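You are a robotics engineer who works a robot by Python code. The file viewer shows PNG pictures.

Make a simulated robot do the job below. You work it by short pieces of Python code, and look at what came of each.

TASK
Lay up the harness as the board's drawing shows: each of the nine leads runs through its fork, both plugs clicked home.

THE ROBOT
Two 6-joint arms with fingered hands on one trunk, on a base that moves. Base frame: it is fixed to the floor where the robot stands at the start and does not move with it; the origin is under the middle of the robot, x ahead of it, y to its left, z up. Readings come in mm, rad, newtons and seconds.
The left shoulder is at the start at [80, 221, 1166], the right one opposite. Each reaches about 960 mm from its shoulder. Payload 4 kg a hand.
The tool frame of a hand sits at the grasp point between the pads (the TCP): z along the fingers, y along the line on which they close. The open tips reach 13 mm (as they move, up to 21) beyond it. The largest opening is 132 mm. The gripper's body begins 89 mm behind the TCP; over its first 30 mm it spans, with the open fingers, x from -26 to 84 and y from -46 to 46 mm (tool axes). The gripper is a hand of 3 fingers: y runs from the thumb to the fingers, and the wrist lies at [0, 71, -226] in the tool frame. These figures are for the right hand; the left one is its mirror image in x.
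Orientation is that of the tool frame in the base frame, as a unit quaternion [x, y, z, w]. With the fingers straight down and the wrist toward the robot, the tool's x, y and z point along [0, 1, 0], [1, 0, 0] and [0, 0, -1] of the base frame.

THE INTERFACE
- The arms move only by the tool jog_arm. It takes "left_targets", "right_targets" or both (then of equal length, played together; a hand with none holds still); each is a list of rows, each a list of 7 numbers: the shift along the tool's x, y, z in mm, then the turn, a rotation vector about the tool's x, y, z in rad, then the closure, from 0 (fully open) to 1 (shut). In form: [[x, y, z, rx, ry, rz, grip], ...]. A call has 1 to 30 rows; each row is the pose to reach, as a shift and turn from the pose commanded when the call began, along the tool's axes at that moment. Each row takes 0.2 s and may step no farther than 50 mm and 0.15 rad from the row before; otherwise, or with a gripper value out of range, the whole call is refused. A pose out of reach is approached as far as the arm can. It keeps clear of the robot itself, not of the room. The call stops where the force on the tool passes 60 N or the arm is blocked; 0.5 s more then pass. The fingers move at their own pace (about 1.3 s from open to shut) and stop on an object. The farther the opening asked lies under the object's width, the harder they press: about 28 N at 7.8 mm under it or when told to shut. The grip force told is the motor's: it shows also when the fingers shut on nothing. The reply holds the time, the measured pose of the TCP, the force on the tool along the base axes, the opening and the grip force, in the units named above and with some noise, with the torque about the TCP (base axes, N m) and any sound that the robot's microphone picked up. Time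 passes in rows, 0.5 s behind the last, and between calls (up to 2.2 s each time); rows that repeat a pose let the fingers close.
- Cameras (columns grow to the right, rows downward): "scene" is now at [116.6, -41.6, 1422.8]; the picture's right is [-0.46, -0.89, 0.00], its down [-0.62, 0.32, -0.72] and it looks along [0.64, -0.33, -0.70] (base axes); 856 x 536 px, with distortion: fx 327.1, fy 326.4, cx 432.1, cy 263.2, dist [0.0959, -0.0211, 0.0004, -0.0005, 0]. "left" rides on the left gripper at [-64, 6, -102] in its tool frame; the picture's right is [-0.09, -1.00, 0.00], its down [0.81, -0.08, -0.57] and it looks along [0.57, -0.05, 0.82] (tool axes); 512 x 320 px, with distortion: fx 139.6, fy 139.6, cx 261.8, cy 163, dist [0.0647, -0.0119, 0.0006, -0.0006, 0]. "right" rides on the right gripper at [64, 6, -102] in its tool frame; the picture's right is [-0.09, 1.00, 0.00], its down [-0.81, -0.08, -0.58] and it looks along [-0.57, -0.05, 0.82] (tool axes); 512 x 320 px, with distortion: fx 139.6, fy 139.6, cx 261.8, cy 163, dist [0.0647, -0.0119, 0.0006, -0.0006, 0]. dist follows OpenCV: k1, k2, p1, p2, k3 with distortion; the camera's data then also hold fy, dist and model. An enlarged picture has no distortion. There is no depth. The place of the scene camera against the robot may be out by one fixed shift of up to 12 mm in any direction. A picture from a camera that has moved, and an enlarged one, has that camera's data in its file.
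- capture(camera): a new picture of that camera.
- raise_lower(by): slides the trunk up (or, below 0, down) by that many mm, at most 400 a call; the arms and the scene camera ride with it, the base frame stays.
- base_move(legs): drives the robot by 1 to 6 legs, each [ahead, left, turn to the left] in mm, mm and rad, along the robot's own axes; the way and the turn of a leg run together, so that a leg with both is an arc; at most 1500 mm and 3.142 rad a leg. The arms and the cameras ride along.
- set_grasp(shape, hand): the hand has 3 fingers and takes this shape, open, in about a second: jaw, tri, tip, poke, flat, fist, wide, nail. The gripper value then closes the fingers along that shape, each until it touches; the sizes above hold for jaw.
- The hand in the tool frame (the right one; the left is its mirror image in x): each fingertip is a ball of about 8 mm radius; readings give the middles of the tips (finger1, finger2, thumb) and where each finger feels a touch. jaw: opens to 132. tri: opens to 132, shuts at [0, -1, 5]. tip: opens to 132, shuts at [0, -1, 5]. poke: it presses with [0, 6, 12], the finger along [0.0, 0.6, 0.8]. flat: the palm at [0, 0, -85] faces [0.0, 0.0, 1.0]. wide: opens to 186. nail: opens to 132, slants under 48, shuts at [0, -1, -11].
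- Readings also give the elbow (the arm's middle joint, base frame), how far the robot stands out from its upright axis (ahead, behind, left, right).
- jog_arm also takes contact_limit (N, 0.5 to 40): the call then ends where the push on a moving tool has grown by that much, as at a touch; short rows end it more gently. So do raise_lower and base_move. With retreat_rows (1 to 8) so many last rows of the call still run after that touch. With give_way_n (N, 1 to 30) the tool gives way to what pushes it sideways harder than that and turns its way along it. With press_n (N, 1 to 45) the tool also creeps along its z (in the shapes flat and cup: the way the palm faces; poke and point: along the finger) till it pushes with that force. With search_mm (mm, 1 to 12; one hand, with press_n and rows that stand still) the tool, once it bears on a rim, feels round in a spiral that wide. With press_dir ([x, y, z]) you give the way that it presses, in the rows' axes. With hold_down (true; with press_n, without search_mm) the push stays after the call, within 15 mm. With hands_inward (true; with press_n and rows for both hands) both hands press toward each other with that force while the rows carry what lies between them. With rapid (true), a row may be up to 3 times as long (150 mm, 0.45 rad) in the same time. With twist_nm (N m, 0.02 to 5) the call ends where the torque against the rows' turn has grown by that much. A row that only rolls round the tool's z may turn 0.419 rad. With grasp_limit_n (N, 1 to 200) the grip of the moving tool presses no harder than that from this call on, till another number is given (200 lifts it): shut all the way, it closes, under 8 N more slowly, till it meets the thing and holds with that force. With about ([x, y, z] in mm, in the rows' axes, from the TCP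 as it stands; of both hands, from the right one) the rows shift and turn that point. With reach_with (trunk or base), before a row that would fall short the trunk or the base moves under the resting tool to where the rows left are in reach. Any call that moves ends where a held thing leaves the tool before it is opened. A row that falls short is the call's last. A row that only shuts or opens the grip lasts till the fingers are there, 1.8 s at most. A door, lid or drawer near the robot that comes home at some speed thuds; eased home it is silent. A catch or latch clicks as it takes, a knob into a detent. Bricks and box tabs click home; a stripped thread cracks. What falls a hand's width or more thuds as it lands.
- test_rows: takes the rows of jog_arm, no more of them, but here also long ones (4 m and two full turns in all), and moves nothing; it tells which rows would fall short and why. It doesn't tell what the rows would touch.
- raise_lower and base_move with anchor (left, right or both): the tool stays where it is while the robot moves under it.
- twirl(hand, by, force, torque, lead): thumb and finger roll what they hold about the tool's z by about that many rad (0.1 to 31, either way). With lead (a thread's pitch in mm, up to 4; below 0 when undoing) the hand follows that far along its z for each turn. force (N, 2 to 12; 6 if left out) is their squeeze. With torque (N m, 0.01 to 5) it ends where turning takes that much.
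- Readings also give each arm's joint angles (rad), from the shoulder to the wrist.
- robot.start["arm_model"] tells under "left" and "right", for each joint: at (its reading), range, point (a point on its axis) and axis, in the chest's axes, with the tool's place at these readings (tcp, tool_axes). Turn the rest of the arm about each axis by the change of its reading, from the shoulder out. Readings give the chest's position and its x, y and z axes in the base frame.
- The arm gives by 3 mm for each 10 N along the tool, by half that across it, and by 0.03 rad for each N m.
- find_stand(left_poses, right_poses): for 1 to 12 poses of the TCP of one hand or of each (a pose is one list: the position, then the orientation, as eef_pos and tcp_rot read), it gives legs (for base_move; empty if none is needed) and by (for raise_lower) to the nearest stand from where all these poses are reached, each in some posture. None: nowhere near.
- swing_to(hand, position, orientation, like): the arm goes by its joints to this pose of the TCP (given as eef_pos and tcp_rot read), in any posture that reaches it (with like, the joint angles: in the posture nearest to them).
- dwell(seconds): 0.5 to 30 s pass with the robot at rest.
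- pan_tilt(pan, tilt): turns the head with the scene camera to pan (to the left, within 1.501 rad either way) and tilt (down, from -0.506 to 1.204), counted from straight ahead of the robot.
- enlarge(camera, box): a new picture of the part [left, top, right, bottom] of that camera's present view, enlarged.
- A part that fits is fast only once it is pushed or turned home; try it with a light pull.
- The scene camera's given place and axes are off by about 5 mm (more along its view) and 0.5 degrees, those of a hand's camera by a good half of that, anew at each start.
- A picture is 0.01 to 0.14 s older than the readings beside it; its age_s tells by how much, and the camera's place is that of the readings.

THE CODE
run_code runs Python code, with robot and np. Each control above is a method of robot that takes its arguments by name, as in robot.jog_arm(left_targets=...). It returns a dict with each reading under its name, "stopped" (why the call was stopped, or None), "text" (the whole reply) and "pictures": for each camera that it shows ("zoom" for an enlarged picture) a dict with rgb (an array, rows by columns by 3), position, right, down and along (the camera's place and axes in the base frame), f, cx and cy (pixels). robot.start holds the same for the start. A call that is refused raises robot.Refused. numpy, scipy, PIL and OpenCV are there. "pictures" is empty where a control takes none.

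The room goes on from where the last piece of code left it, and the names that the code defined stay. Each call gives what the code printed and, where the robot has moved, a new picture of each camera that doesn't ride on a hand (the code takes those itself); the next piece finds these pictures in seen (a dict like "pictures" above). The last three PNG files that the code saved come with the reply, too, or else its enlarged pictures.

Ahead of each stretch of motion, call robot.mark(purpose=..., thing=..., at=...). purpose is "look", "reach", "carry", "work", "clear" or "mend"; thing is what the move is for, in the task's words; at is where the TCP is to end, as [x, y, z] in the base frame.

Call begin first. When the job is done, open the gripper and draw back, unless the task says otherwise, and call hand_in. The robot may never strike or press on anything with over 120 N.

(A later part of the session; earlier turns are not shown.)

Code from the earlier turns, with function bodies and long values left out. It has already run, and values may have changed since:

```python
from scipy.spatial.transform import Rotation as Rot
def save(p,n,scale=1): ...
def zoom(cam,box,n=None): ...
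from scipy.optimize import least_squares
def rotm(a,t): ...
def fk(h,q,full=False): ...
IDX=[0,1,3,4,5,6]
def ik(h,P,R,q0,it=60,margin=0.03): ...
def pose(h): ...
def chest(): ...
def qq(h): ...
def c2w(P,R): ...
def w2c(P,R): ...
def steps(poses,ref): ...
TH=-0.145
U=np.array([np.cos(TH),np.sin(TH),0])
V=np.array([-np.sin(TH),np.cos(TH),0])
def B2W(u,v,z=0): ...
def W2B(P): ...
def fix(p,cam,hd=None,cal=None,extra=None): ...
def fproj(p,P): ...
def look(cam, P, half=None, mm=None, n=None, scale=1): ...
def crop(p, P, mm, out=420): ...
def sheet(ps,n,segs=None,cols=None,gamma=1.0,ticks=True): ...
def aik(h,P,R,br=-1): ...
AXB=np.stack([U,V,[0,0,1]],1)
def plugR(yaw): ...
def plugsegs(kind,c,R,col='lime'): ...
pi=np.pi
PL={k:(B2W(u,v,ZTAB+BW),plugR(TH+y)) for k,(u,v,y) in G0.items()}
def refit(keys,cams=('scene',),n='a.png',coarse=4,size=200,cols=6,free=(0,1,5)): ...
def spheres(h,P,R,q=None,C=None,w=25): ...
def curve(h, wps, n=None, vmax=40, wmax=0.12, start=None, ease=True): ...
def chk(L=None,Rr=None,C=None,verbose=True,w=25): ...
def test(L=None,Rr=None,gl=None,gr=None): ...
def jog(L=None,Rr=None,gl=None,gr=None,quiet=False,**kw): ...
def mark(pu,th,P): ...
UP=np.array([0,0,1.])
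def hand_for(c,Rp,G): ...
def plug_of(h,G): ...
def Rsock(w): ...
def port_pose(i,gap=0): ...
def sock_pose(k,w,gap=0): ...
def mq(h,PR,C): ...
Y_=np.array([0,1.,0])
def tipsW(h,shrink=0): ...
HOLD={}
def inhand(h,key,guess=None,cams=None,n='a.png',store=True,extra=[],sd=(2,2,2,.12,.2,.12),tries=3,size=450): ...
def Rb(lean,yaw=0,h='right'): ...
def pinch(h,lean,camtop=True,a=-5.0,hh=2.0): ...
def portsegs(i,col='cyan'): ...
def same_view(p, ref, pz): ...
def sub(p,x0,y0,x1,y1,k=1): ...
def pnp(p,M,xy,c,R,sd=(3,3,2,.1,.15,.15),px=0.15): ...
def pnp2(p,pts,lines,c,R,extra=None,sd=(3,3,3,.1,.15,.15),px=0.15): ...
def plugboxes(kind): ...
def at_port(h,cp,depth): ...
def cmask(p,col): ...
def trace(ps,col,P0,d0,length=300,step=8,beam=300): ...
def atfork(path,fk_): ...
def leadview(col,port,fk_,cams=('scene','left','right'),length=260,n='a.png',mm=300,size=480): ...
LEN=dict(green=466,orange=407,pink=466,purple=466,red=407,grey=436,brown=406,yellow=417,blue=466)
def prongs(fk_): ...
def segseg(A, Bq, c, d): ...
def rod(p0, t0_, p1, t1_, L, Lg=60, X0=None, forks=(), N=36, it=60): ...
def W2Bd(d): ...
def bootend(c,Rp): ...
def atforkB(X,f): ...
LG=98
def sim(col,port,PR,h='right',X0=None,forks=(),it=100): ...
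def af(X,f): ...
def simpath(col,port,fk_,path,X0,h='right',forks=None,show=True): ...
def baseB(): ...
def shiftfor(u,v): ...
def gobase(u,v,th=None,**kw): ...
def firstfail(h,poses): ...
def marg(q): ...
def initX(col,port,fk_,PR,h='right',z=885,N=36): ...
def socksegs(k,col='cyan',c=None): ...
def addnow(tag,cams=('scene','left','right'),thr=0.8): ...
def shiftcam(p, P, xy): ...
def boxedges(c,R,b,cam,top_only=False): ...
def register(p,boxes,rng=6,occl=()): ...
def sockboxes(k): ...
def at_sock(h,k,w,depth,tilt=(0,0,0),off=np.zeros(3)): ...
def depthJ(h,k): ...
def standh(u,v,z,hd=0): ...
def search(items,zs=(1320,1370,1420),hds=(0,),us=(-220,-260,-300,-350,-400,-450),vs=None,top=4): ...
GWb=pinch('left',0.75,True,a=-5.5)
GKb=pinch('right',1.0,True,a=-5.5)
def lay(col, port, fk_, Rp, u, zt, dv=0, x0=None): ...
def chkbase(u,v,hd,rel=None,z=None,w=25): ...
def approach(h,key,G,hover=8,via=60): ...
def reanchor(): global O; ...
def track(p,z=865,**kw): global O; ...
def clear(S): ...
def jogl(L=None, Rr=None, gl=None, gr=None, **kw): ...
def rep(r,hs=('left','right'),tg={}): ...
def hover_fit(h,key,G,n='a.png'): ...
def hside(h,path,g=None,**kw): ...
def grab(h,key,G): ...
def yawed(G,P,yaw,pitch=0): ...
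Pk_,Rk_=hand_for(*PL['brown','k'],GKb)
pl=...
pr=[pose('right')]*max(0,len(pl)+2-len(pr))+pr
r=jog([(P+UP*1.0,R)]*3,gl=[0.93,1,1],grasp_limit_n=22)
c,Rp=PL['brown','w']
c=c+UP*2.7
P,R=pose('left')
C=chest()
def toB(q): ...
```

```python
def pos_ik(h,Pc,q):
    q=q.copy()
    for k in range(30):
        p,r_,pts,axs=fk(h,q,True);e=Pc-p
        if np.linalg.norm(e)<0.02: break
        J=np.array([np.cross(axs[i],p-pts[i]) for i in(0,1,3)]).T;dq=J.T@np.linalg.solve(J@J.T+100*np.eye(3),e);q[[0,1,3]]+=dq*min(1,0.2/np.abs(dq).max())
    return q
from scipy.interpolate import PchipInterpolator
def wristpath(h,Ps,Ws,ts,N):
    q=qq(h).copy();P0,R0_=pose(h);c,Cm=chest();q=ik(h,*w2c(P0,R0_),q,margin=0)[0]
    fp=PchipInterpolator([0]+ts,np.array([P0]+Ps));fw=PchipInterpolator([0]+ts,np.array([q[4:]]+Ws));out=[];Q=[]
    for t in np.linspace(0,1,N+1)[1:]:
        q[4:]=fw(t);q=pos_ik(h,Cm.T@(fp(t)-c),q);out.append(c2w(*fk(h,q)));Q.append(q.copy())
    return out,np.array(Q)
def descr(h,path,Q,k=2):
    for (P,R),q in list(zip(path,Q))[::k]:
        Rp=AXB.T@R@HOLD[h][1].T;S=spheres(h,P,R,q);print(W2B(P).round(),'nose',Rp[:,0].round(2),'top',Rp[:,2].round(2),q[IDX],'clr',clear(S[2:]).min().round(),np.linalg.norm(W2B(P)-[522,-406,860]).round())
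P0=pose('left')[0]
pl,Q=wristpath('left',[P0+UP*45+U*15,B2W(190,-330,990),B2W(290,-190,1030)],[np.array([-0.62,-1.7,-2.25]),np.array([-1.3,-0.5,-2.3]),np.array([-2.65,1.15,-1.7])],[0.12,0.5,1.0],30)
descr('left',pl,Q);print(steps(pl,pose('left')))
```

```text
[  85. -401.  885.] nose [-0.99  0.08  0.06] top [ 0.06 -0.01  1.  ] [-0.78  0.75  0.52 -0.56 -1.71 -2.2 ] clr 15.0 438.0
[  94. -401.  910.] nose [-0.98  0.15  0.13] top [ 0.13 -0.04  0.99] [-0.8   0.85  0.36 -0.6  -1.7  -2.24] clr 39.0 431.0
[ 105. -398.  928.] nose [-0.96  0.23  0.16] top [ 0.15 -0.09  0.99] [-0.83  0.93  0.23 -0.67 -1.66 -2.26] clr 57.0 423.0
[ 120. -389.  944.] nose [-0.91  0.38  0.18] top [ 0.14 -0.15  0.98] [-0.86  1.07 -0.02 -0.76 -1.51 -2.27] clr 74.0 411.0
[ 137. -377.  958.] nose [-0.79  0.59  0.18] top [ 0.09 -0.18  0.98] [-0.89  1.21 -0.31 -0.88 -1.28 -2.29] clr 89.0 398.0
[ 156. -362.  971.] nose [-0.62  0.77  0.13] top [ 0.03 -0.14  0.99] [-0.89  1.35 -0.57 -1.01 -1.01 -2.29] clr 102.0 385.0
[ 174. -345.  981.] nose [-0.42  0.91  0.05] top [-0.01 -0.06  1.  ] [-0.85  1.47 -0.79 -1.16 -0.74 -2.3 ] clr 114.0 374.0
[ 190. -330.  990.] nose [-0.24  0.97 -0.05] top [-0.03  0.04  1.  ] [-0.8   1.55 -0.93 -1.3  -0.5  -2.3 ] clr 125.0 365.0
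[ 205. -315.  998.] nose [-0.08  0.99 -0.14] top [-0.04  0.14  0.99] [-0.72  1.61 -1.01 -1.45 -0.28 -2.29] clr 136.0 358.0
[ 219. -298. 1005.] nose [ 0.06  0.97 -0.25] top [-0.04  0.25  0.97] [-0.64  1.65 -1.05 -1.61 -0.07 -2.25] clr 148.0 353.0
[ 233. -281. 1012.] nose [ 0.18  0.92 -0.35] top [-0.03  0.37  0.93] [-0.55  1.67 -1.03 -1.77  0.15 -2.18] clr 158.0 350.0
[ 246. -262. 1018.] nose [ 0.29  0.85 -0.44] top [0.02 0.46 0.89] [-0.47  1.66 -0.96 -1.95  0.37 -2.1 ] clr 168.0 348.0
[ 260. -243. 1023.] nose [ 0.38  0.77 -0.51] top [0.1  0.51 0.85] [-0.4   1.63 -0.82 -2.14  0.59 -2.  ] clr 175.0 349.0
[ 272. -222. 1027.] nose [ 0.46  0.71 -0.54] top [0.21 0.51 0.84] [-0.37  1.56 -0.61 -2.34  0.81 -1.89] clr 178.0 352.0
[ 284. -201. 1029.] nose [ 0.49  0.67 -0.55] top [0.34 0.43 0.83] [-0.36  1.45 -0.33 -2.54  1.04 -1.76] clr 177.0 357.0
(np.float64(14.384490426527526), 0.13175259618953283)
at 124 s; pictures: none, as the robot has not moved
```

```python
Pk_,Rk_=hand_for(*PL['brown','k'],GKb)
for Pe,We in((B2W(185,-185,1010),[-0.75,-1.55,-2.75]),(B2W(190,-200,1020),[-0.9,-1.4,-2.6])):
    pl,Q=wristpath('left',[P0+UP*40+V*12+U*3,Pe],[np.array([-0.58,-1.8,-2.28]),np.array(We)],[0.2,1.0],16)
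    descr('left',pl,Q,3);print(steps(pl,pose('left')))
    pr=curve('right',[(B2W(470,-490,1020),Rk_),(Pk_+UP*45,Rk_),(Pk_+UP*10,Rk_)],vmax=22)
    pr=[pose('right')]*8+pr
    chk(pl,pr)
```

```text
[  82. -398.  884.] nose [-1.    0.06  0.03] top [ 0.03 -0.    1.  ] [-0.76  0.68  0.65 -0.56 -1.75 -2.21] clr 16.0 441.0
[  86. -384.  919.] nose [-0.99  0.09  0.13] top [ 0.13 -0.    0.99] [-0.75  0.76  0.57 -0.59 -1.8  -2.31] clr 47.0 440.0
[  98. -356.  948.] nose [-0.97  0.15  0.17] top [ 0.17 -0.    0.98] [-0.71  0.83  0.5  -0.62 -1.79 -2.41] clr 74.0 436.0
[ 119. -313.  973.] nose [-0.97  0.2   0.13] top [ 0.13 -0.01  0.99] [-0.66  0.85  0.56 -0.66 -1.76 -2.52] clr 101.0 429.0
[ 145. -256.  998.] nose [-0.96  0.26  0.  ] top [-0.01 -0.04  1.  ] [-0.59  0.81  0.75 -0.7  -1.68 -2.63] clr 132.0 428.0
[ 168. -190. 1024.] nose [-0.93  0.37 -0.03] top [-0.07 -0.09  0.99] [-0.53  0.85  0.75 -0.75 -1.55 -2.75] clr 161.0 446.0
(np.float64(25.491980343674754), 0.07900779327180601)
left 16 rows; joint margin 0.21@6 jump 0.12 clear tips -4@0 fingers 16 body 50 cam 106 arm 179 q_end [-0.53  0.85  0.    0.76 -0.75 -1.55 -2.75]
right 26 rows; joint margin 0.27@0 jump 0.20 clear tips -10@25 fingers 3 body 27 cam 87 arm 111 q_end [ 0.04  0.47  0.    0.9  -0.18 -0.53  1.87]
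arm-arm 82@19
[  82. -398.  884.] nose [-1.    0.05  0.03] top [ 0.03 -0.    1.  ] [-0.76  0.67  0.67 -0.56 -1.75 -2.21] clr 16.0 441.0
[  86. -384.  919.] nose [-0.99  0.09  0.13] top [ 0.13 -0.01  0.99] [-0.75  0.77  0.56 -0.59 -1.8  -2.3 ] clr 47.0 440.0
[  99. -357.  949.] nose [-0.97  0.15  0.19] top [ 0.19 -0.03  0.98] [-0.73  0.87  0.42 -0.64 -1.78 -2.39] clr 76.0 435.0
[ 121. -317.  977.] nose [-0.96  0.22  0.19] top [ 0.18 -0.07  0.98] [-0.69  0.94  0.35 -0.71 -1.71 -2.46] clr 105.0 427.0
[ 151. -265. 1001.] nose [-0.94  0.31  0.15] top [ 0.11 -0.13  0.99] [-0.65  1.01  0.32 -0.8  -1.59 -2.54] clr 132.0 421.0
[ 190. -200. 1020.] nose [-0.89  0.45  0.09] top [-0.   -0.21  0.98] [-0.6   1.05  0.3  -0.9  -1.4  -2.6 ] clr 157.0 422.0
(np.float64(27.260315994014476), 0.07279985637504281)
left 16 rows; joint margin 0.00@15 jump 0.07 clear tips -4@0 fingers 16 body 51 cam 106 arm 179 q_end [-0.6   1.04  0.    0.3  -0.9  -1.4  -2.6 ]
right 26 rows; joint margin 0.27@0 jump 0.20 clear tips -10@25 fingers 3 body 27 cam 87 arm 111 q_end [ 0.04  0.47  0.    0.9  -0.18 -0.53  1.87]
arm-arm 30@19
at 124 s; pictures: none, as the robot has not moved
```

```python
pl,Q=wristpath('left',[P0+UP*35+V*12+U*5,B2W(190,-205,990)],[np.array([-0.58,-1.78,-2.28]),np.array([-0.7,-1.5,-2.78])],[0.2,1.0],15)
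descr('left',pl,Q,7)
pr=[pose('right')]*6+curve('right',[(B2W(470,-490,1020),Rk_),(Pk_+UP*50-V*5,Rk_)],vmax=22)
if chk(pl,pr):
    mark('reach','black plug of the brown lead',Pk_)
    r=jogl(pl,pr,gr=0.835)
    refit([('brown','k')],cams=('right',),size=400,coarse=6)
    c,Rp=plug_of('left',HOLD['left']);sheet([crop(look('left',c,mm=80),c+Rp[:,0]*3,60,420)],'b.png',plugsegs('w',c,Rp))
```

```text
[  83. -398.  883.] nose [-1.    0.06  0.03] top [ 0.03 -0.    1.  ] [-0.76  0.68  0.65 -0.56 -1.74 -2.21] clr 15.0 440.0
[ 112. -339.  949.] nose [-0.97  0.2   0.11] top [0.11 0.01 0.99] [-0.7   0.8   0.59 -0.63 -1.75 -2.47] clr 77.0 424.0
[ 175. -210. 1002.] nose [-0.89  0.44 -0.06] top [-0.09 -0.04  1.  ] [-0.56  0.82  0.78 -0.7  -1.5  -2.78] clr 140.0 424.0
left 15 rows; joint margin 0.22@14 jump 0.23 clear tips -5@0 fingers 15 body 50 cam 106 arm 178 q_end [-0.55  0.82  0.    0.78 -0.7  -1.5  -2.78]
right 20 rows; joint margin 0.27@0 jump 0.22 clear tips 30@19 fingers 43 body 67 cam 127 arm 110 q_end [ 0.05  0.42  0.    1.1  -0.14 -0.68  1.81]
arm-arm 71@16
t 128.4 stopped  ['left_touch: [-, [9.0, 9.6, 5.4], [2.7, -3.8, 1.8]]']
  left [ 174.8 -207.1 1003.2] F(uvz) [ 0.5  0.5 -0.3] w 8.5 g 21.8 miss [0.1 2.4 0.8] 0.002
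  right [ 516.8 -404.3  919.5] F(uvz) [-0.3 -0.1  0.5] w 21.9 g 0.0 miss [-0.3  2.1  0.7] 0.003
('brown', 'k') [ 523.56 -403.91  860.3 ] -0.152 moved [1.4 2.1 0. ] err 0.15
at 128 s; pictures: scene, a.png, b.png
```

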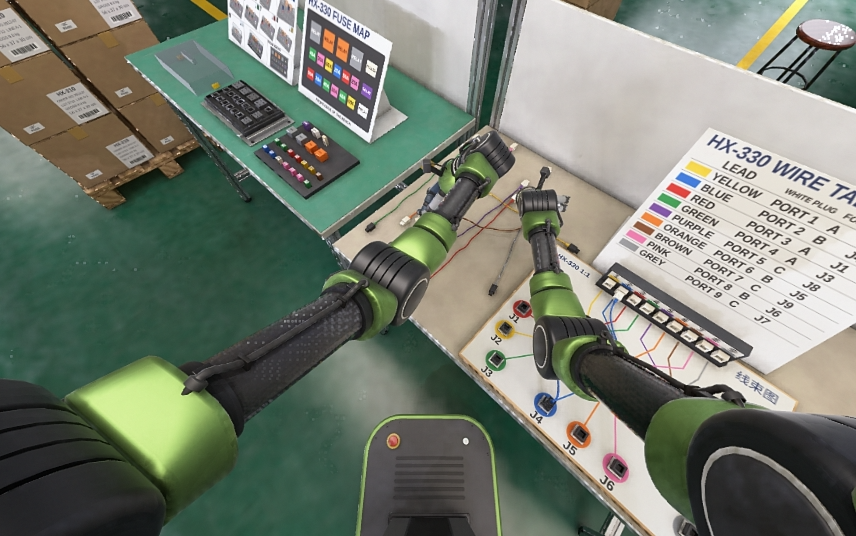

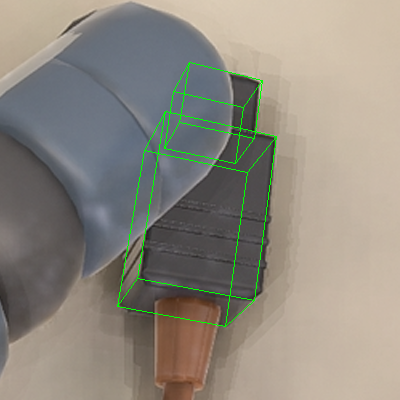

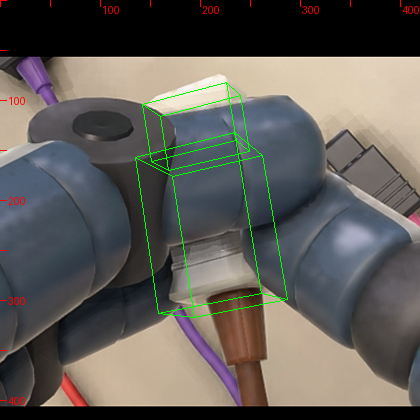

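```python
def grab(h,key,G,pre=1.5):
    Pg,Rg_=hand_for(*PL[key],G);P,R=pose(h);z0=P[2];P1=np.array([Pg[0],Pg[1],z0-0.5])
    path=[(P1,Rg_)]+[(P1-UP*d,Rg_) for d in np.arange(1.0,z0-Pg[2]+3.5,1.0)]
    r=hside(h,path,0.852,contact_limit=2,quiet=True);P,R=pose(h);dz=P[2]-Pg[2];print('touch at',round(dz,1),'over the planned grasp',(r['stopped'] or '')[:20],r.get(h+'_touch'))
    r=hside(h,[(P-UP*pre,R),(P-UP*(pre+.7),R),(P-UP*(pre+1),R),(P-UP*(pre+1),R)],[0.875,0.92,1,1],grasp_limit_n=22)
    c,Rp=PL[key];P,R=pose(h);HOLD[h]=(Rp.T@(P-c),Rp.T@R);print([(Rp.T@(t-c)).round(1).tolist() for t,_r in tipsW(h)]);return r
def held(h,kind,n='a.png',size=420):
    c,Rp=plug_of(h,HOLD[h]);p=crop(look(h,c,mm=80),c+Rp[:,0]*3,60,size);sheet([p],n,plugsegs(kind,c,Rp),gamma=0.6 if kind=='k' else 1.2);return p
Pk_,Rk_=hand_for(*PL['brown','k'],GKb)
r=jog(None,curve('right',[(Pk_+UP*9,Rk_)],vmax=14))
hover_fit('right',('brown','k'),GKb,'b.png')
r=grab('right',('brown','k'),GKb);held('right','k');
```

```text
t 130.3 stopped  []
  right [ 517.8 -398.   879.5] F(uvz) [ 0.5 -0.3 -0.2] w 21.9 g 0.0 miss [-0.6  1.4  1.7] 0.004
('brown', 'k') moved [-0. -1.  0.] with free z [ 0.3 -0.6 -0.6] yaw -0.109 err 0.11
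Traceback (most recent call last):
  File "code92", line 13, in <module>
    r=grab('right',('brown','k'),GKb);held('right','k');
  File "code92", line 5, in grab
    r=hside(h,path,0.852,contact_limit=2,quiet=True);P,R=pose(h);dz=P[2]-Pg[2];print('touch at',round(dz,1),'over the planned grasp',(r['stopped'] or '')[:20],r.get(h+'_touch'))
  File "code85", line 28, in hside
    def hside(h,path,g=None,**kw): return jogl(path,None,g,None,**kw) if h=='left' else jogl(None,path,None,g,**kw)
                                                                                        ~~~~^^^^^^^^^^^^^^^^^^^^^^^
  File "code85", line 11, in jogl
    r=jog(L and L[i:i+m],Rr and Rr[i:i+m],gl and gl[i:i+m],gr and gr[i:i+m],quiet=i+m<n,**kw)
TypeError: jog() got multiple values for keyword argument 'quiet'
at 130 s; pictures: scene, b.png
```

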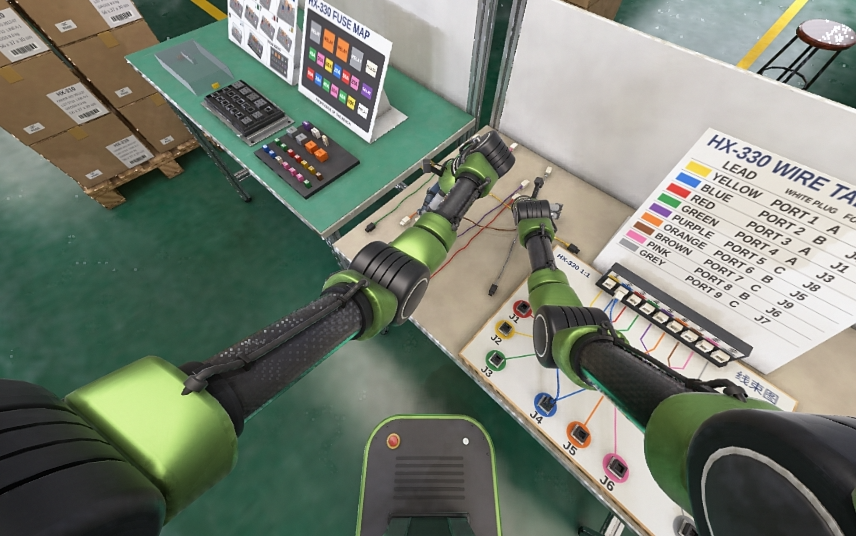

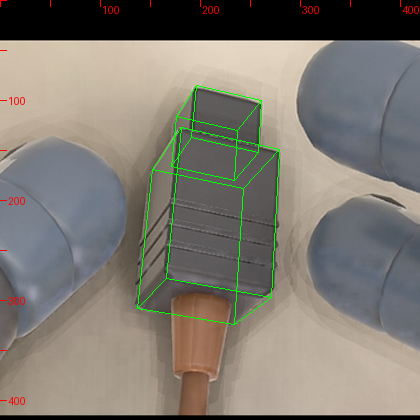

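```python
def grab(h,key,G,pre=1.5):
    Pg,Rg_=hand_for(*PL[key],G);P,R=pose(h);z0=P[2];P1=np.array([Pg[0],Pg[1],z0-0.5])
    path=[(P1,Rg_)]+[(P1-UP*d,Rg_) for d in np.arange(1.0,z0-Pg[2]+3.5,1.0)]
    r=hside(h,path,0.86,contact_limit=2);P,R=pose(h);dz=P[2]-Pg[2];print('touch at',round(dz,1),'over the planned grasp')
    r=hside(h,[(P-UP*pre,R),(P-UP*(pre+.7),R),(P-UP*(pre+1),R),(P-UP*(pre+1),R)],[0.86,0.92,1,1],grasp_limit_n=22)
    c,Rp=PL[key];P,R=pose(h);HOLD[h]=(Rp.T@(P-c),Rp.T@R);print([(Rp.T@(t-c)).round(1).tolist() for t,_r in tipsW(h)]);return r
r=grab('right',('brown','k'),GKb);held('right','k');
```

```text
t 132.6 stopped stopped in row 9 (right hand): the force on the tool changed by as much as  ['right_touch: [-, -, [-5.1, -18.8, 14.2]]']
  right [ 518.7 -402.   872.6] F(uvz) [-1.6 -0.   1.3] w 17.7 g 0.1 miss [ 0.5 -1.4  7.6] 0.01
touch at 3.8 over the planned grasp
t 134.2 stopped  ['right_touch: [-, [-9.0, 10.8, 3.2], [-2.4, -2.5, 1.6]]']
  right [ 520.4 -403.3  870.8] F(uvz) [-0.4 -0.5 -0.3] w 8.9 g 21.7 miss [ 1.7 -1.4  0.7] 0.003
[[3.2, 6.3, 19.9], [-3.0, -17.6, 5.1], [-3.9, 8.2, 6.7]]
at 134 s; pictures: scene, a.png
```

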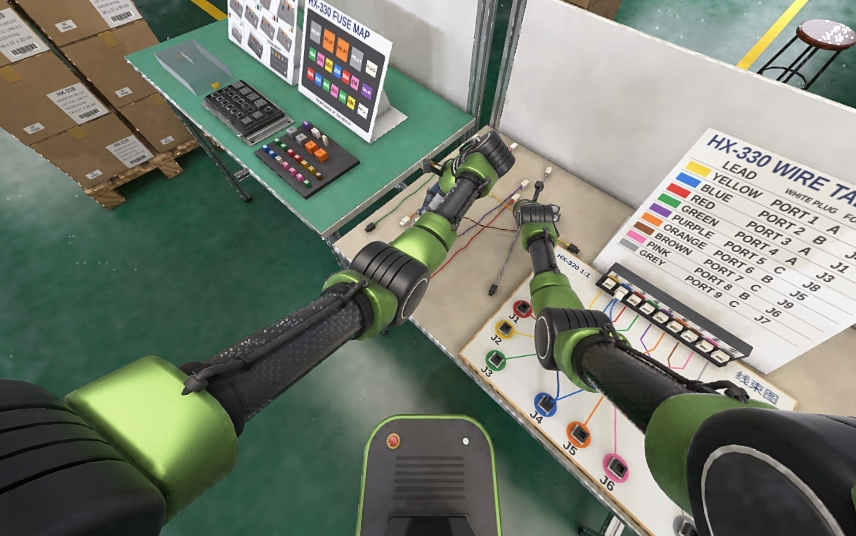

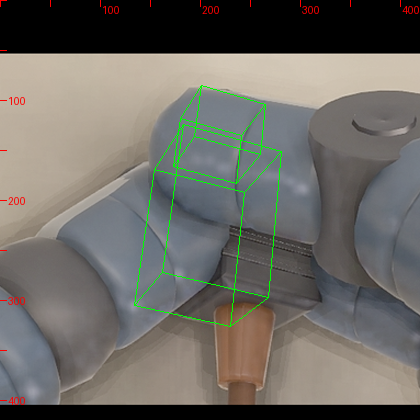

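```python
def mqb(h,PR,C,br): return aik(h,C[1].T@(PR[0]-C[0]),C[1].T@PR[1],br)
A_=lay('brown',7,'C',Rsock(-V),40,940);B_=lay('brown',7,'C',Rsock(-V),40,895);print(W2B(A_[0]),W2B(B_[0]))
for u in(-340,-400):
  for v in(-800,-840,-880,-920):
    C=standh(u,v,1450);ql=mqb('left',hand_for(*port_pose(7),HOLD['left']),C,1)
    print(u,v,'L %.2f'%marg(ql),ql[IDX].round(1),[round(float(marg(mq('right',PR,C))),2) for PR in(hand_for(A_[0],Rsock(-V),HOLD['right']),hand_for(B_[0],Rsock(-V),HOLD['right']),hand_for(*sock_pose('J9',-V),HOLD['right']))])
def cw(p): c,Cm=chest();return c+Cm@np.array(p,float)
Cm=chest()[1]
qe=aik('left',*hand_for(np.array([690,110,-390.]),plugR(0.15),HOLD['left']),1);print(qe)
pl,Q=wristpath('left',[cw([560,90,-420]),cw([600,130,-400]),c2w(*fk('left',qe))[0]],[np.array([-1.05,-0.8,-2.7]),np.array([-1.75,0.25,-2.35]),qe[4:]],[0.3,0.62,1.0],28)
descr('left',pl,Q,3);print(steps(pl,pose('left')))
Pr,Rr_=pose('right');Re=hand_for(np.zeros(3),Cm@Rsock(-Y_),HOLD['right'])[1]
pr=curve('right',[(Pr+UP*40-U*8,Rr_),(cw([660,-300,-430]),Rot.from_matrix([Rr_,Re]).mean().as_matrix()),(cw([500,-220,-380]),Re)],n=28)
print([round(np.linalg.norm(a[0]-b[0])) for a,b in zip(pl,pr)]);chk(None,pr)
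print(min(np.linalg.norm(a[0]-b[0])-a[1]-b[1] for L_,q,R_ in zip(pl,Q,pr) for a in spheres('left',*L_,q) for b in spheres('right',*R_,mq('right',R_,chest()))))
test(pl,pr)
```

```text
[  40.   -993.43 1019.24] [   40.   -1035.01   910.49]
-340 -800 L 0.09 [-0.4  0.5  1.1 -2.8  1.  -1.8] [0.21, 0.2, 0.52]
-340 -840 L 0.12 [-0.4  0.4  1.2 -2.7  1.1 -1.9] [0.16, 0.15, 0.47]
-340 -880 L 0.16 [-0.3  0.4  1.2 -2.7  1.1 -2. ] [0.12, 0.1, 0.4]
-340 -920 L 0.19 [-0.2  0.4  1.3 -2.7  1.2 -2. ] [0.03, 0.07, 0.34]
-400 -800 L 0.16 [-0.4  0.7  0.7 -2.7  0.9 -2. ] [0.22, 0.34, 0.55]
-400 -840 L 0.18 [-0.3  0.6  0.8 -2.7  0.9 -2. ] [0.16, 0.29, 0.5]
-400 -880 L 0.20 [-0.3  0.6  0.9 -2.7  1.  -2.1] [0.09, 0.26, 0.44]
-400 -920 L 0.23 [-0.2  0.5  1.  -2.6  1.1 -2.1] [0.01, 0.23, 0.38]
[-0.2   0.36  0.    1.75 -2.79  1.53 -1.73]
[ 157. -209. 1007.] nose [-0.82  0.5  -0.27] top [-0.38 -0.12  0.92] [-0.57  0.51  1.34 -0.73 -1.43 -2.78] clr 158.0 440.0
[ 108. -212. 1018.] nose [-0.66  0.67 -0.35] top [-0.62 -0.21  0.76] [-0.6   0.18  1.78 -0.84 -1.2  -2.76] clr 156.0 484.0
[  77. -208. 1028.] nose [-0.51  0.82 -0.26] top [-0.73 -0.25  0.64] [-0.61 -0.03  1.94 -0.98 -0.93 -2.72] clr 154.0 515.0
[  72. -197. 1036.] nose [-0.36  0.92 -0.11] top [-0.8  -0.25  0.55] [-0.58 -0.15  1.96 -1.15 -0.63 -2.66] clr 154.0 526.0
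[  72. -176. 1043.] nose [-0.2   0.98  0.07] top [-0.85 -0.21  0.49] [-0.45 -0.22  1.93 -1.37 -0.28 -2.55] clr 155.0 538.0
[  73. -155. 1049.] nose [-0.02  0.97  0.23] top [-0.85 -0.14  0.51] [-0.28 -0.23  1.92 -1.63  0.09 -2.41] clr 160.0 548.0
[  79. -141. 1055.] nose [0.18 0.93 0.32] top [-0.79 -0.05  0.61] [-0.13 -0.2   1.94 -1.89  0.44 -2.27] clr 171.0 552.0
[  96. -127. 1060.] nose [0.4  0.85 0.33] top [-0.64  0.    0.77] [-0.06 -0.1   1.95 -2.17  0.8  -2.11] clr 188.0 547.0
[ 123. -115. 1065.] nose [0.58 0.78 0.23] top [-0.38  0.01  0.92] [-0.09  0.09  1.93 -2.47  1.16 -1.93] clr 201.0 534.0
[ 157. -105. 1069.] nose [ 0.62  0.79 -0.  ] top [0. 0. 1.] [-0.2   0.36  1.75 -2.79  1.53 -1.73] clr 202.0 517.0
(np.float64(18.608181338056912), 0.316627190586243)
[430, 440, 450, 458, 465, 469, 470, 467, 461, 455, 450, 444, 439, 434, 429, 424, 419, 412, 406, 399, 393, 388, 383, 379, 377, 375, 375, 376]
right 28 rows; joint margin 0.12@27 jump 0.08 clear tips -8@0 fingers 5 body 29 cam 89 arm 103 q_end [ 0.37  0.18  0.    1.99  0.95 -1.68  2.88]
arm-arm 53@8
134.40945895381236
test: every row is in reach
at 134 s; pictures: scene
```

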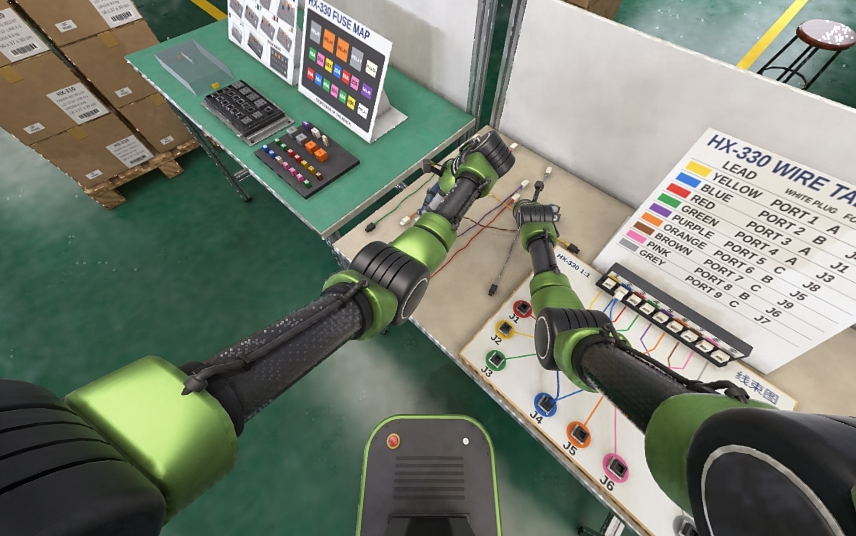

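```python
def jsp(h,qs,ts,N):
    q0=ik(h,*w2c(*pose(h)),qq(h),margin=0)[0];f=PchipInterpolator([0]+ts,np.array([q0]+qs));Q=f(np.linspace(0,1,N+1)[1:]);return [c2w(*fk(h,q)) for q in Q],Q
def J_(a): return np.array([a[0],a[1],0,*a[2:]],float)
qe=aik('left',*hand_for(np.array([720,50,-420.]),plugR(0.0),HOLD['left']),1);print(qe,marg(qe))
pl,Q=jsp('left',[J_([-0.56,0.55,1.05,-1.0,-0.85,-2.7]),J_([-0.46,0.3,1.35,-1.75,0.2,-2.35]),qe],[0.3,0.62,1.0],28)
descr('left',pl,Q,3);print(steps(pl,pose('left')))
pr=curve('right',[(Pr+UP*40-U*12,Rr_),(cw([680,-300,-450]),Rot.from_matrix([Rr_,Re]).mean([.7,.3]).as_matrix()),(cw([545,-265,-400]),Re)],n=28)
print([round(np.linalg.norm(a[0]-b[0])) for a,b in zip(pl,pr)]);chk(None,pr)
print(min(np.linalg.norm(a[0]-b[0])-a[1]-b[1] for L_,q,R_ in zip(pl,Q,pr) for a in spheres('left',*L_,q) for b in spheres('right',*R_,mq('right',R_,chest()))))
def sim2(col,Lp,Rp_,X0=None,hw='left'):
    hk='right' if hw=='left' else 'left';e={}
    for h,PR in(('left',Lp),('right',Rp_)):
        Rq=PR[1]@HOLD[h][1].T;e[h]=bootend(PR[0]-Rq@HOLD[h][0],Rq)
    X=rod(*e[hw],*e[hk],LEN[col]+2,LG,X0=X0,it=100);return X,round(float((np.linalg.norm(np.diff(X,axis=0),axis=1).mean()-(LEN[col]+2)/36)*3000)),round(float(X[:,2].min()))
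X=None;o=[]
for a,b in list(zip(pl,pr))[::2]: X,t_,zm=sim2('brown',a,b,X);o.append((t_,zm))
print(o);test(pl,pr)
```

```text
[-0.26  0.44  0.    1.53 -2.74  1.43 -1.85] 0.1257411001245159
[ 180. -201.  992.] nose [-0.87  0.48 -0.08] top [-0.13 -0.06  0.99] [-0.56  0.78  0.82 -0.72 -1.44 -2.78] clr 132.0 420.0
[ 200. -179.  970.] nose [-0.78  0.6  -0.14] top [-0.29 -0.15  0.95] [-0.56  0.69  0.91 -0.8  -1.23 -2.76] clr 118.0 409.0
[ 230. -158.  970.] nose [-0.65  0.75 -0.16] top [-0.47 -0.22  0.86] [-0.56  0.59  1.   -0.93 -0.98 -2.72] clr 111.0 399.0
[ 263. -148.  989.] nose [-0.45  0.89 -0.11] top [-0.65 -0.23  0.73] [-0.55  0.5   1.1  -1.1  -0.69 -2.66] clr 118.0 387.0
[ 288. -153. 1017.] nose [-0.18  0.98  0.02] top [-0.79 -0.16  0.59] [-0.52  0.39  1.21 -1.34 -0.34 -2.55] clr 135.0 379.0
[ 306. -184. 1043.] nose [0.13 0.97 0.19] top [-0.83  0.01  0.55] [-0.48  0.31  1.31 -1.63  0.04 -2.41] clr 157.0 360.0
[ 321. -217. 1061.] nose [0.42 0.86 0.31] top [-0.77  0.15  0.63] [-0.44  0.3   1.39 -1.9   0.39 -2.28] clr 179.0 342.0
[ 312. -228. 1052.] nose [0.64 0.71 0.3 ] top [-0.59  0.19  0.79] [-0.39  0.32  1.45 -2.17  0.74 -2.14] clr 181.0 335.0
[ 279. -198. 1033.] nose [0.76 0.63 0.18] top [-0.32  0.12  0.94] [-0.33  0.36  1.5  -2.45  1.08 -2.  ] clr 170.0 364.0
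[ 219. -128. 1039.] nose [ 0.73  0.69 -0.  ] top [0. 0. 1.] [-0.26  0.44  1.53 -2.74  1.43 -1.85] clr 172.0 448.0
(np.float64(35.55092761402926), 0.12710270019733486)
[410, 401, 393, 384, 374, 362, 349, 335, 321, 309, 300, 292, 282, 271, 258, 246, 234, 224, 217, 213, 213, 218, 228, 244, 265, 291, 321, 355]
right 28 rows; joint margin 0.24@27 jump 0.09 clear tips -8@0 fingers 4 body 28 cam 88 arm 133 q_end [ 0.43  0.3   0.    1.76  0.96 -1.66  2.77]
arm-arm 27@9
48.6684764880674
[(-33, 854), (-119, 854), (-138, 854), (-129, 855), (-153, 871), (-159, 889), (-162, 909), (-164, 926), (-166, 943), (-166, 958), (-163, 969), (-155, 977), (-144, 988), (-117, 1007)]
test: every row is in reach
at 134 s; pictures: scene
```

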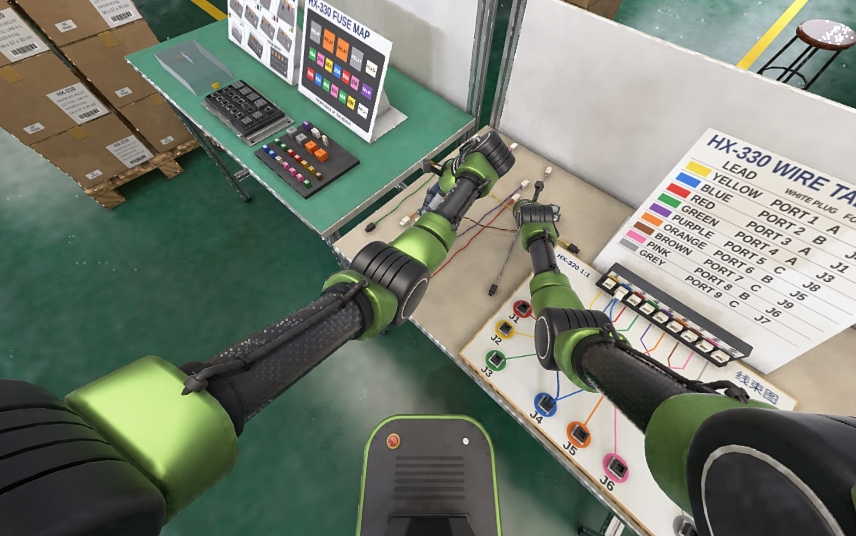

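```python
mark('carry','the brown lead',hand_for(*port_pose(7),HOLD['left'])[0])
r=jogl(pl,pr);print(qq('left'),qq('right'))
cl=plug_of('left',HOLD['left'])[0];ck=plug_of('right',HOLD['right'])[0]
ps=[crop(look(k,c,mm=100),c,70,400) for k,c in(('left',cl),('scene',cl),('right',cl),('right',ck),('scene',ck),('left',ck))]
sheet(ps,'a.png',cols=3,gamma=0.8)
```

```text
t 140.9 stopped  ['left_touch: [-, [8.6, 7.4, 3.9], [2.6, -5.1, 2.1]]', 'right_touch: [-, [-9.1, 9.5, 4.2], [-2.3, -3.9, 3.3]]']
  left [ 219.1 -128.6 1038.7] F(uvz) [-0.3  0.5  0. ] w 7.4 g 21.8 miss [-0.1 -0.2 -0.1] 0.003
  right [ 304.3 -473.8 1051.1] F(uvz) [-0.2  0.1 -0.1] w 6.5 g 22.2 miss [-1.2 -1.3 -0.4] 0.004
[-0.26  0.43  0.    1.54 -2.74  1.43 -1.85] [ 0.43  0.29  0.    1.76  0.97 -1.66  2.76]
Traceback (most recent call last):
  File "code96", line 5, in <module>
    ps=[crop(look(k,c,mm=100),c,70,400) for k,c in(('left',cl),('scene',cl),('right',cl),('right',ck),('scene',ck),('left',ck))]
             ~~~~^^^^^^^^^^^^
  File "code21", line 10, in look
    z0=zoom(cam,[round(x-half),round(y-hh),round(x+half),round(y+hh)]);z=fix(z0,cam);z['raw']=z0;z['cam']=cam
  File "code2", line 35, in zoom
    p=robot.enlarge(camera=cam,box=[int(b) for b in box])['pictures']['zoom']
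      ~~~~~~~~~~~~~^^^^^^^^^^^^^^^^^^^^^^^^^^^^^^^^^^^^^^
Refused: -1597 is not a number from 0 to 512
at 141 s; pictures: scene, 421_zoom.png, 423_zoom.png, 425_zoom.png
```

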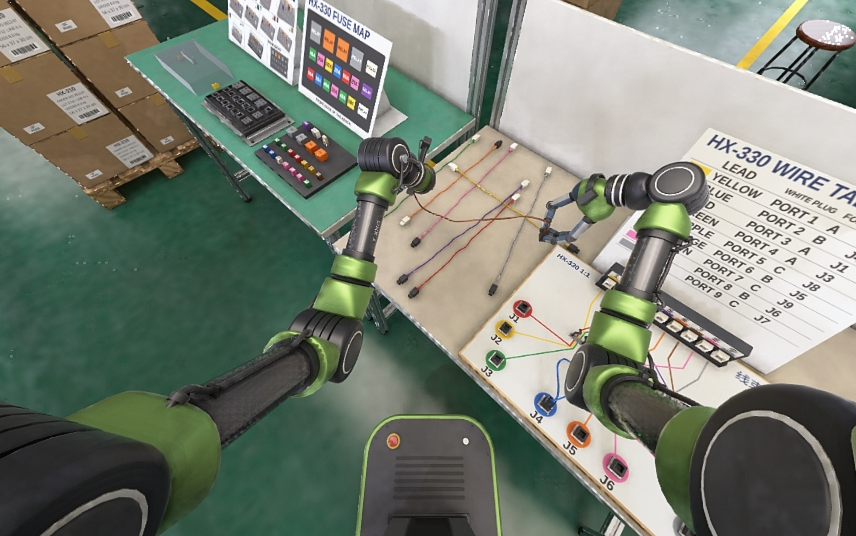

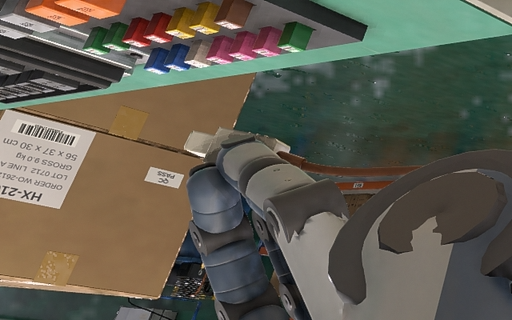

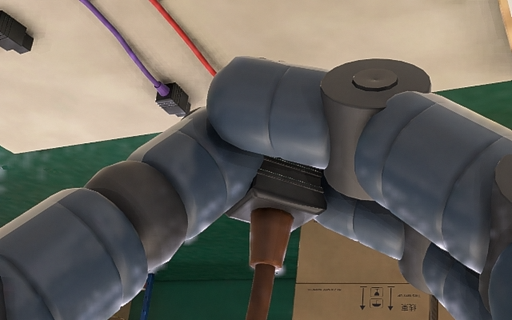

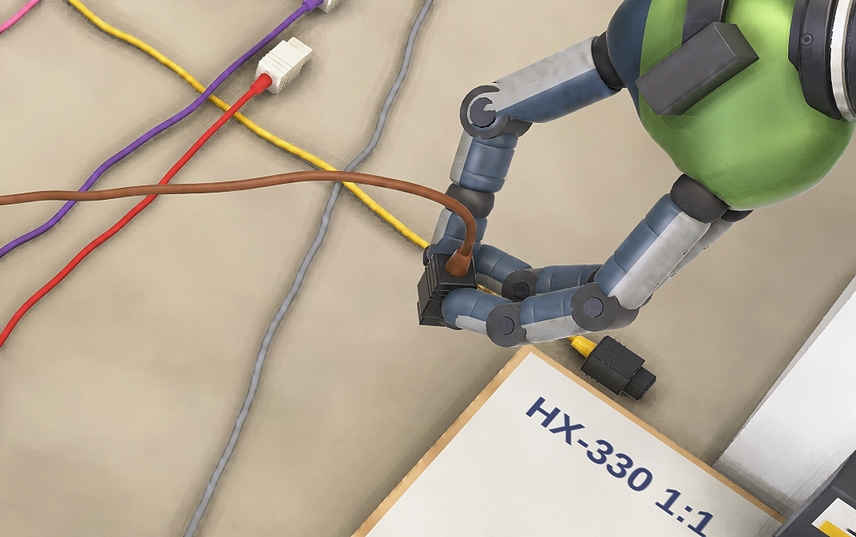

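```python
def look(cam,P,half=None,mm=None,n=None,scale=1):
    p0=robot.capture(camera=cam)['pictures'][cam];p=fix(p0,cam);c=fproj(p,np.array(P,float))[0]
    H,W=p0['rgb'].shape[:2]
    if mm: half=mm/2*p['f']/max(abs((np.array(P)-p['position'])@p['along']),30)
    half=min(max(half or 0,W/12),W/2);hh=half*H/W
    x=np.clip(c[0],half,W-half);y=np.clip(c[1],hh,H-hh)
    z0=zoom(cam,[round(x-half),round(y-hh),round(x+half),round(y+hh)]);z=fix(z0,cam);z['raw']=z0;z['cam']=cam
    if n: save(z,n,scale)
    return z
pw=[crop(look(k,cl,mm=100),cl,64,600) for k in('left','right')];sheet(pw,'a.png',gamma=0.9)
pk=[crop(look(k,ck,mm=100),ck,64,600) for k in('right','scene')];sheet(pk,'b.png',gamma=0.5)
```

```text
at 141 s; pictures: a.png, b.png
```

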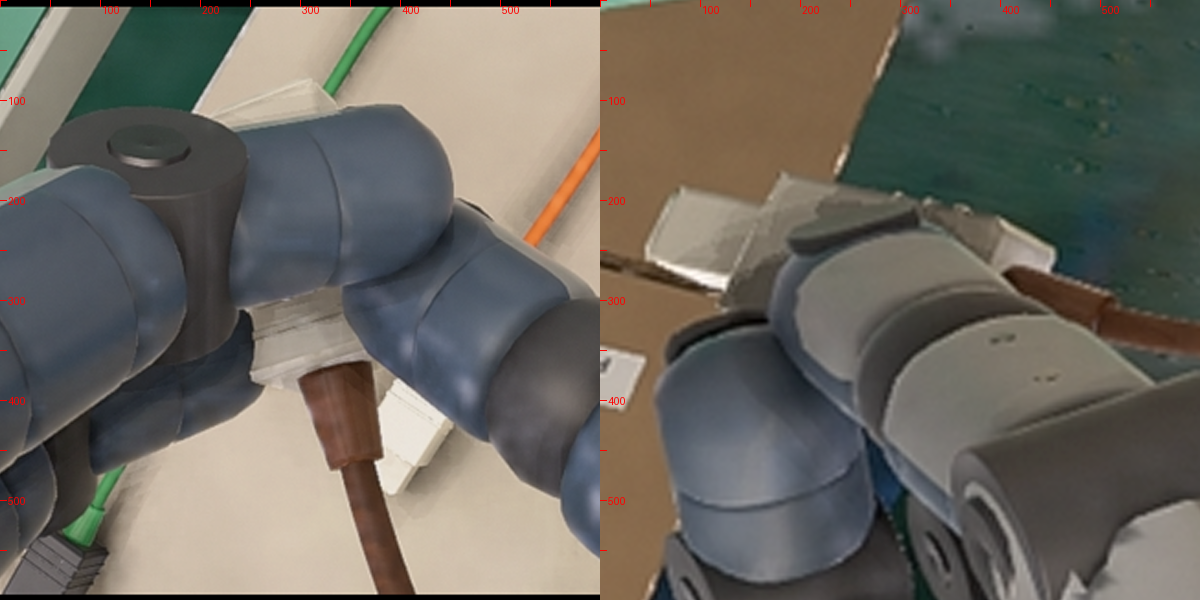

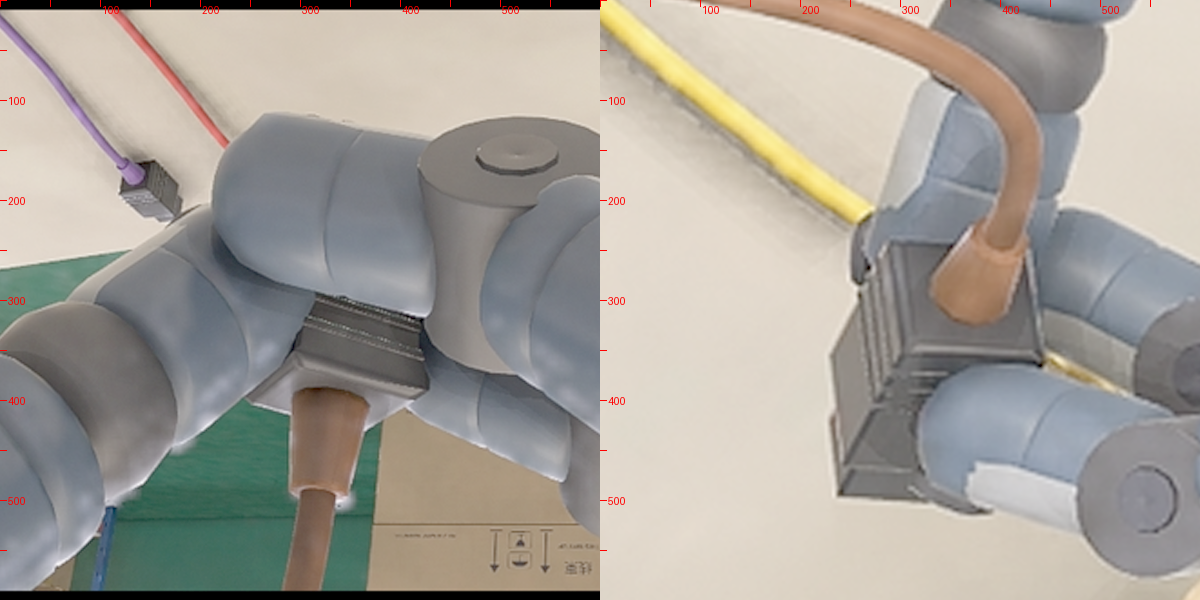

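```python
def mpnp(views,c,R,sd=(3,3,3,.25,.2,.2),off=1.2,px=0.2):
    # views: (picture, points, lines); the first view is taken as exact
    sd=np.array(sd);nv=len(views)
    def res(x):
        cc=c+R@x[:3];RR=R@Rot.from_rotvec(x[3:6]).as_matrix();o=[]
        for i,(p,pts,lines) in enumerate(views):
            k=p['f']/((c-p['position'])@p['along']);d=x[4+2*i:6+2*i]*k if i else 0
            for m,xy in pts:o+=list((fproj(p,cc+RR@np.array(m,float))[0]+d-xy)/k/px)
            for m1,m2,xys in lines:
                a,b=fproj(p,cc+np.array([m1,m2],float)@RR.T)+d;t=(b-a)/np.linalg.norm(b-a);o+=[(t[0]*(q[1]-a[1])-t[1]*(q[0]-a[0]))/k/px for q in xys]
        return np.r_[o,x[:6]/sd,x[6:]/off]
    so=least_squares(res,np.zeros(4+2*nv),loss='soft_l1',f_scale=2);x=so.x;cov=np.linalg.inv(so.jac.T@so.jac)
    print('pnp d',x[:3].round(1),x[3:6].round(3).tolist(),'off',x[6:].round(1),'sd',np.sqrt(np.diag(cov))[:6].round(2),'res',(so.fun[:-len(x)]*px).round(1))
    return c+R@x[:3],R@Rot.from_rotvec(x[3:6]).as_matrix()
def sethold(h,c,Rp):
    P,R=pose(h);HOLD[h]=(Rp.T@(P-c),Rp.T@R);print('tips',[(Rp.T@(t-c)).round(1).tolist() for t,_r in tipsW(h)])
c,Rp=plug_of('left',HOLD['left'])
cw_,Rw2=mpnp([(pw[0],[((19.4,-6.3,3.4),(309,79)),((-11,0,0),(338,374)),((-21,0,0),(355,463))],[((19.4,-6,3.4),(19.4,6,3.4),[(215,113),(290,85)]),((-11,-7,7),(-11,7,7),[(262,383),(365,354)])]),
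 (pw[1],[((11,-7.1,-7.1),(182,175)),((-11,-7.1,-7.1),(401,218)),((19.4,-6.3,-3.4),(83,188)),((19.4,-6.3,3.4),(47,255)),((-21,0,0),(505,316))],[])],c,Rp)
sethold('left',cw_,Rw2);sheet(pw,'a.png',plugsegs('w',cw_,Rw2),gamma=0.9)
c,Rp=plug_of('right',HOLD['right']);b_=7.1
ck_,Rk2=mpnp([(pk[0],[((-11,b_,b_),(300,360)),((-11,-b_,b_),(428,387)),((-11,b_,-b_),(249,398)),((-11,0,0),(331,400)),((-21,0,0),(320,497))],[]),
 (pk[1],[((-11,b_,-b_),(287,244)),((-11,-b_,-b_),(302,362)),((-11,-b_,b_),(442,361)),((11,-b_,-b_),(243,466)),((11,b_,-b_),(231,353)),((19.4,-5,-5),(238,495)),((-21,0,0),(403,240))],[])],c,Rp)
sethold('right',ck_,Rk2);sheet(pk,'b.png',plugsegs('k',ck_,Rk2),gamma=0.5)
```

```text
pnp d [ 2.5 -1.3 -0.1] [0.033, 0.046, 0.116] off [ 2.6 -1.5] sd [0.16 0.25 0.62 0.04 0.01 0.01] res [-0.1  0.1 -0.4 -0.1  0.5  0.2  0.2  0.2 -0.1 -0.4 -0.2 -0.2  0.6 -0.1 -0.4  0.4  0.  -0.2  0.1  0.2]
tips [[2.2, -11.3, 14.4], [-4.7, 12.1, 1.6], [-5.7, -12.9, 3.3]]
pnp d [ 0.3 -4.   2.3] [0.056, -0.001, 0.02] off [0.7 2.8] sd [0.37 0.37 0.93 0.01 0.01 0.01] res [-0.4  0.1  0.   0.5 -0.3  0.3  0.3 -0.4  0.6 -0.6  0.4 -0.3  0.3 -0.9 -0.1 -0.1  0.   0.1 -0.1  0.4  0.  -0.1 -0.9  0.7]
tips [[3.0, 12.3, 16.5], [-4.0, -13.6, 3.1], [-2.5, 13.4, 2.4]]
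at 141 s; pictures: a.png, b.png
```

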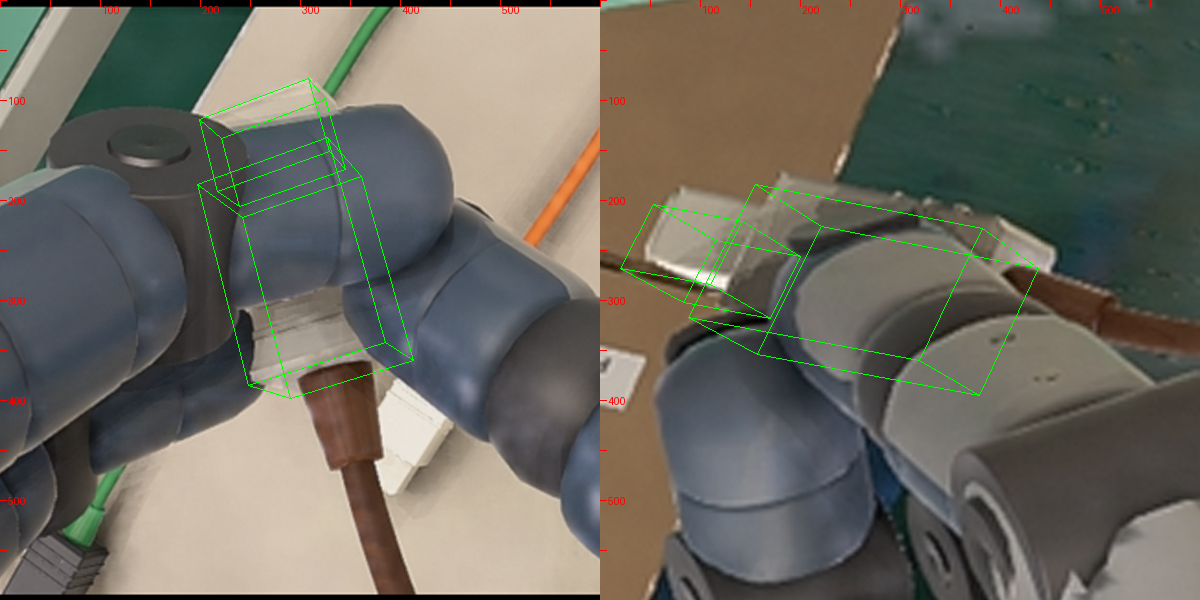

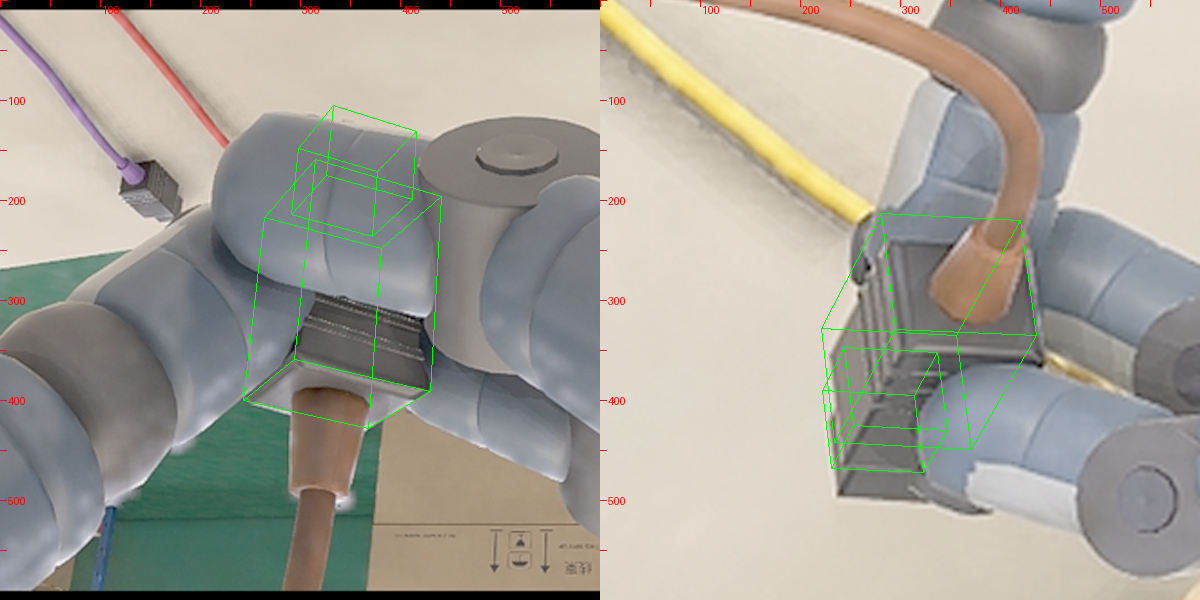

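```python
def prep_port(col,port,fk_,hw,Rk,uA,br=-1,via=None,zt=945,gap=12,vmax=22):
    hk='right' if hw=='left' else 'left'
    Pw,Rw=hand_for(*port_pose(port,gap=9+gap),HOLD[hw]);A_=lay(col,port,fk_,Rk,uA,zt);Ak=hand_for(A_[0]-U*(9+gap)*0.7,Rk,HOLD[hk])
    pw_=curve(hw,(via or [])+[(Pw-U*18+UP*45,Rw),(Pw,Rw)],vmax=vmax);pk_=curve(hk,[Ak],n=len(pw_))
    print('black at',W2B(A_[0]).round(),A_[1:3],steps(pk_,pose(hk)))
    return (pw_,pk_) if hw=='left' else (pk_,pw_)
BR={'left':1,'right':-1}
_aik=aik
def aik(h,P,R,br=None): return _aik(h,P,R,BR[h] if br is None else br)
if chkbase(-390,-830,0):
    gobase(-390,-830)
    pl,pr=prep_port('brown',7,'C','left',Rsock(-V),45);ok=chk(pl,pr)
    X=None;o=[]
    for a,b in list(zip(pl,pr))[::2]: X,t_,zm=sim2('brown',a,b,X);o.append((t_,zm,af(X,'C')))
    print(o)
```

```text
base way {'left': (149, 13, 0.13, [331.0, -785.0, 1038.0]), 'right': (124, 1, 0.24, [156.0, -1095.0, 1050.0])}
t 143.3 stopped  ['left_touch: [-, [9.1, 8.4, 4.3], [1.3, -5.1, 2.4]]', 'right_touch: [-, [-9.2, 10.6, 4.1], [-2.4, -3.9, 3.0]]']
  left [ 331.1 -783.9 1039.5] F(uvz) [ 0.1 -1.5  0.4] w 7.4 g 22.3
  right [  156.1 -1092.1  1049.1] F(uvz) [ 1.  -0.9  0. ] w 6.7 g 22.1
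base [-390.44 -827.41] 0.0
black at [  45. -992. 1029.] ((-0.2, 945.1, -27.0), 85) (np.float64(25.990702127643452), 0.00898318250277328)
left 7 rows; joint margin 0.13@0 jump 0.10 clear tips 23@6 fingers 43 body 77 cam 133 arm 151 q_end [-0.32  0.49  0.    1.05 -2.61  1.01 -2.14]
right 7 rows; joint margin 0.17@6 jump 0.07 clear tips 134@6 fingers 168 body 216 cam 196 arm 273 q_end [ 0.31 -0.06  0.    2.14  0.93 -1.65  2.84]
arm-arm 174@4
[(-112, 1010, (53.3, 1010.2, -35.0)), (-132, 973, (38.6, 972.8, -15.0)), (-119, 934, (30.8, 938.1, -13.0)), (26, 903, (12.4, 929.5, -25.0))]
at 143 s; pictures: scene
```

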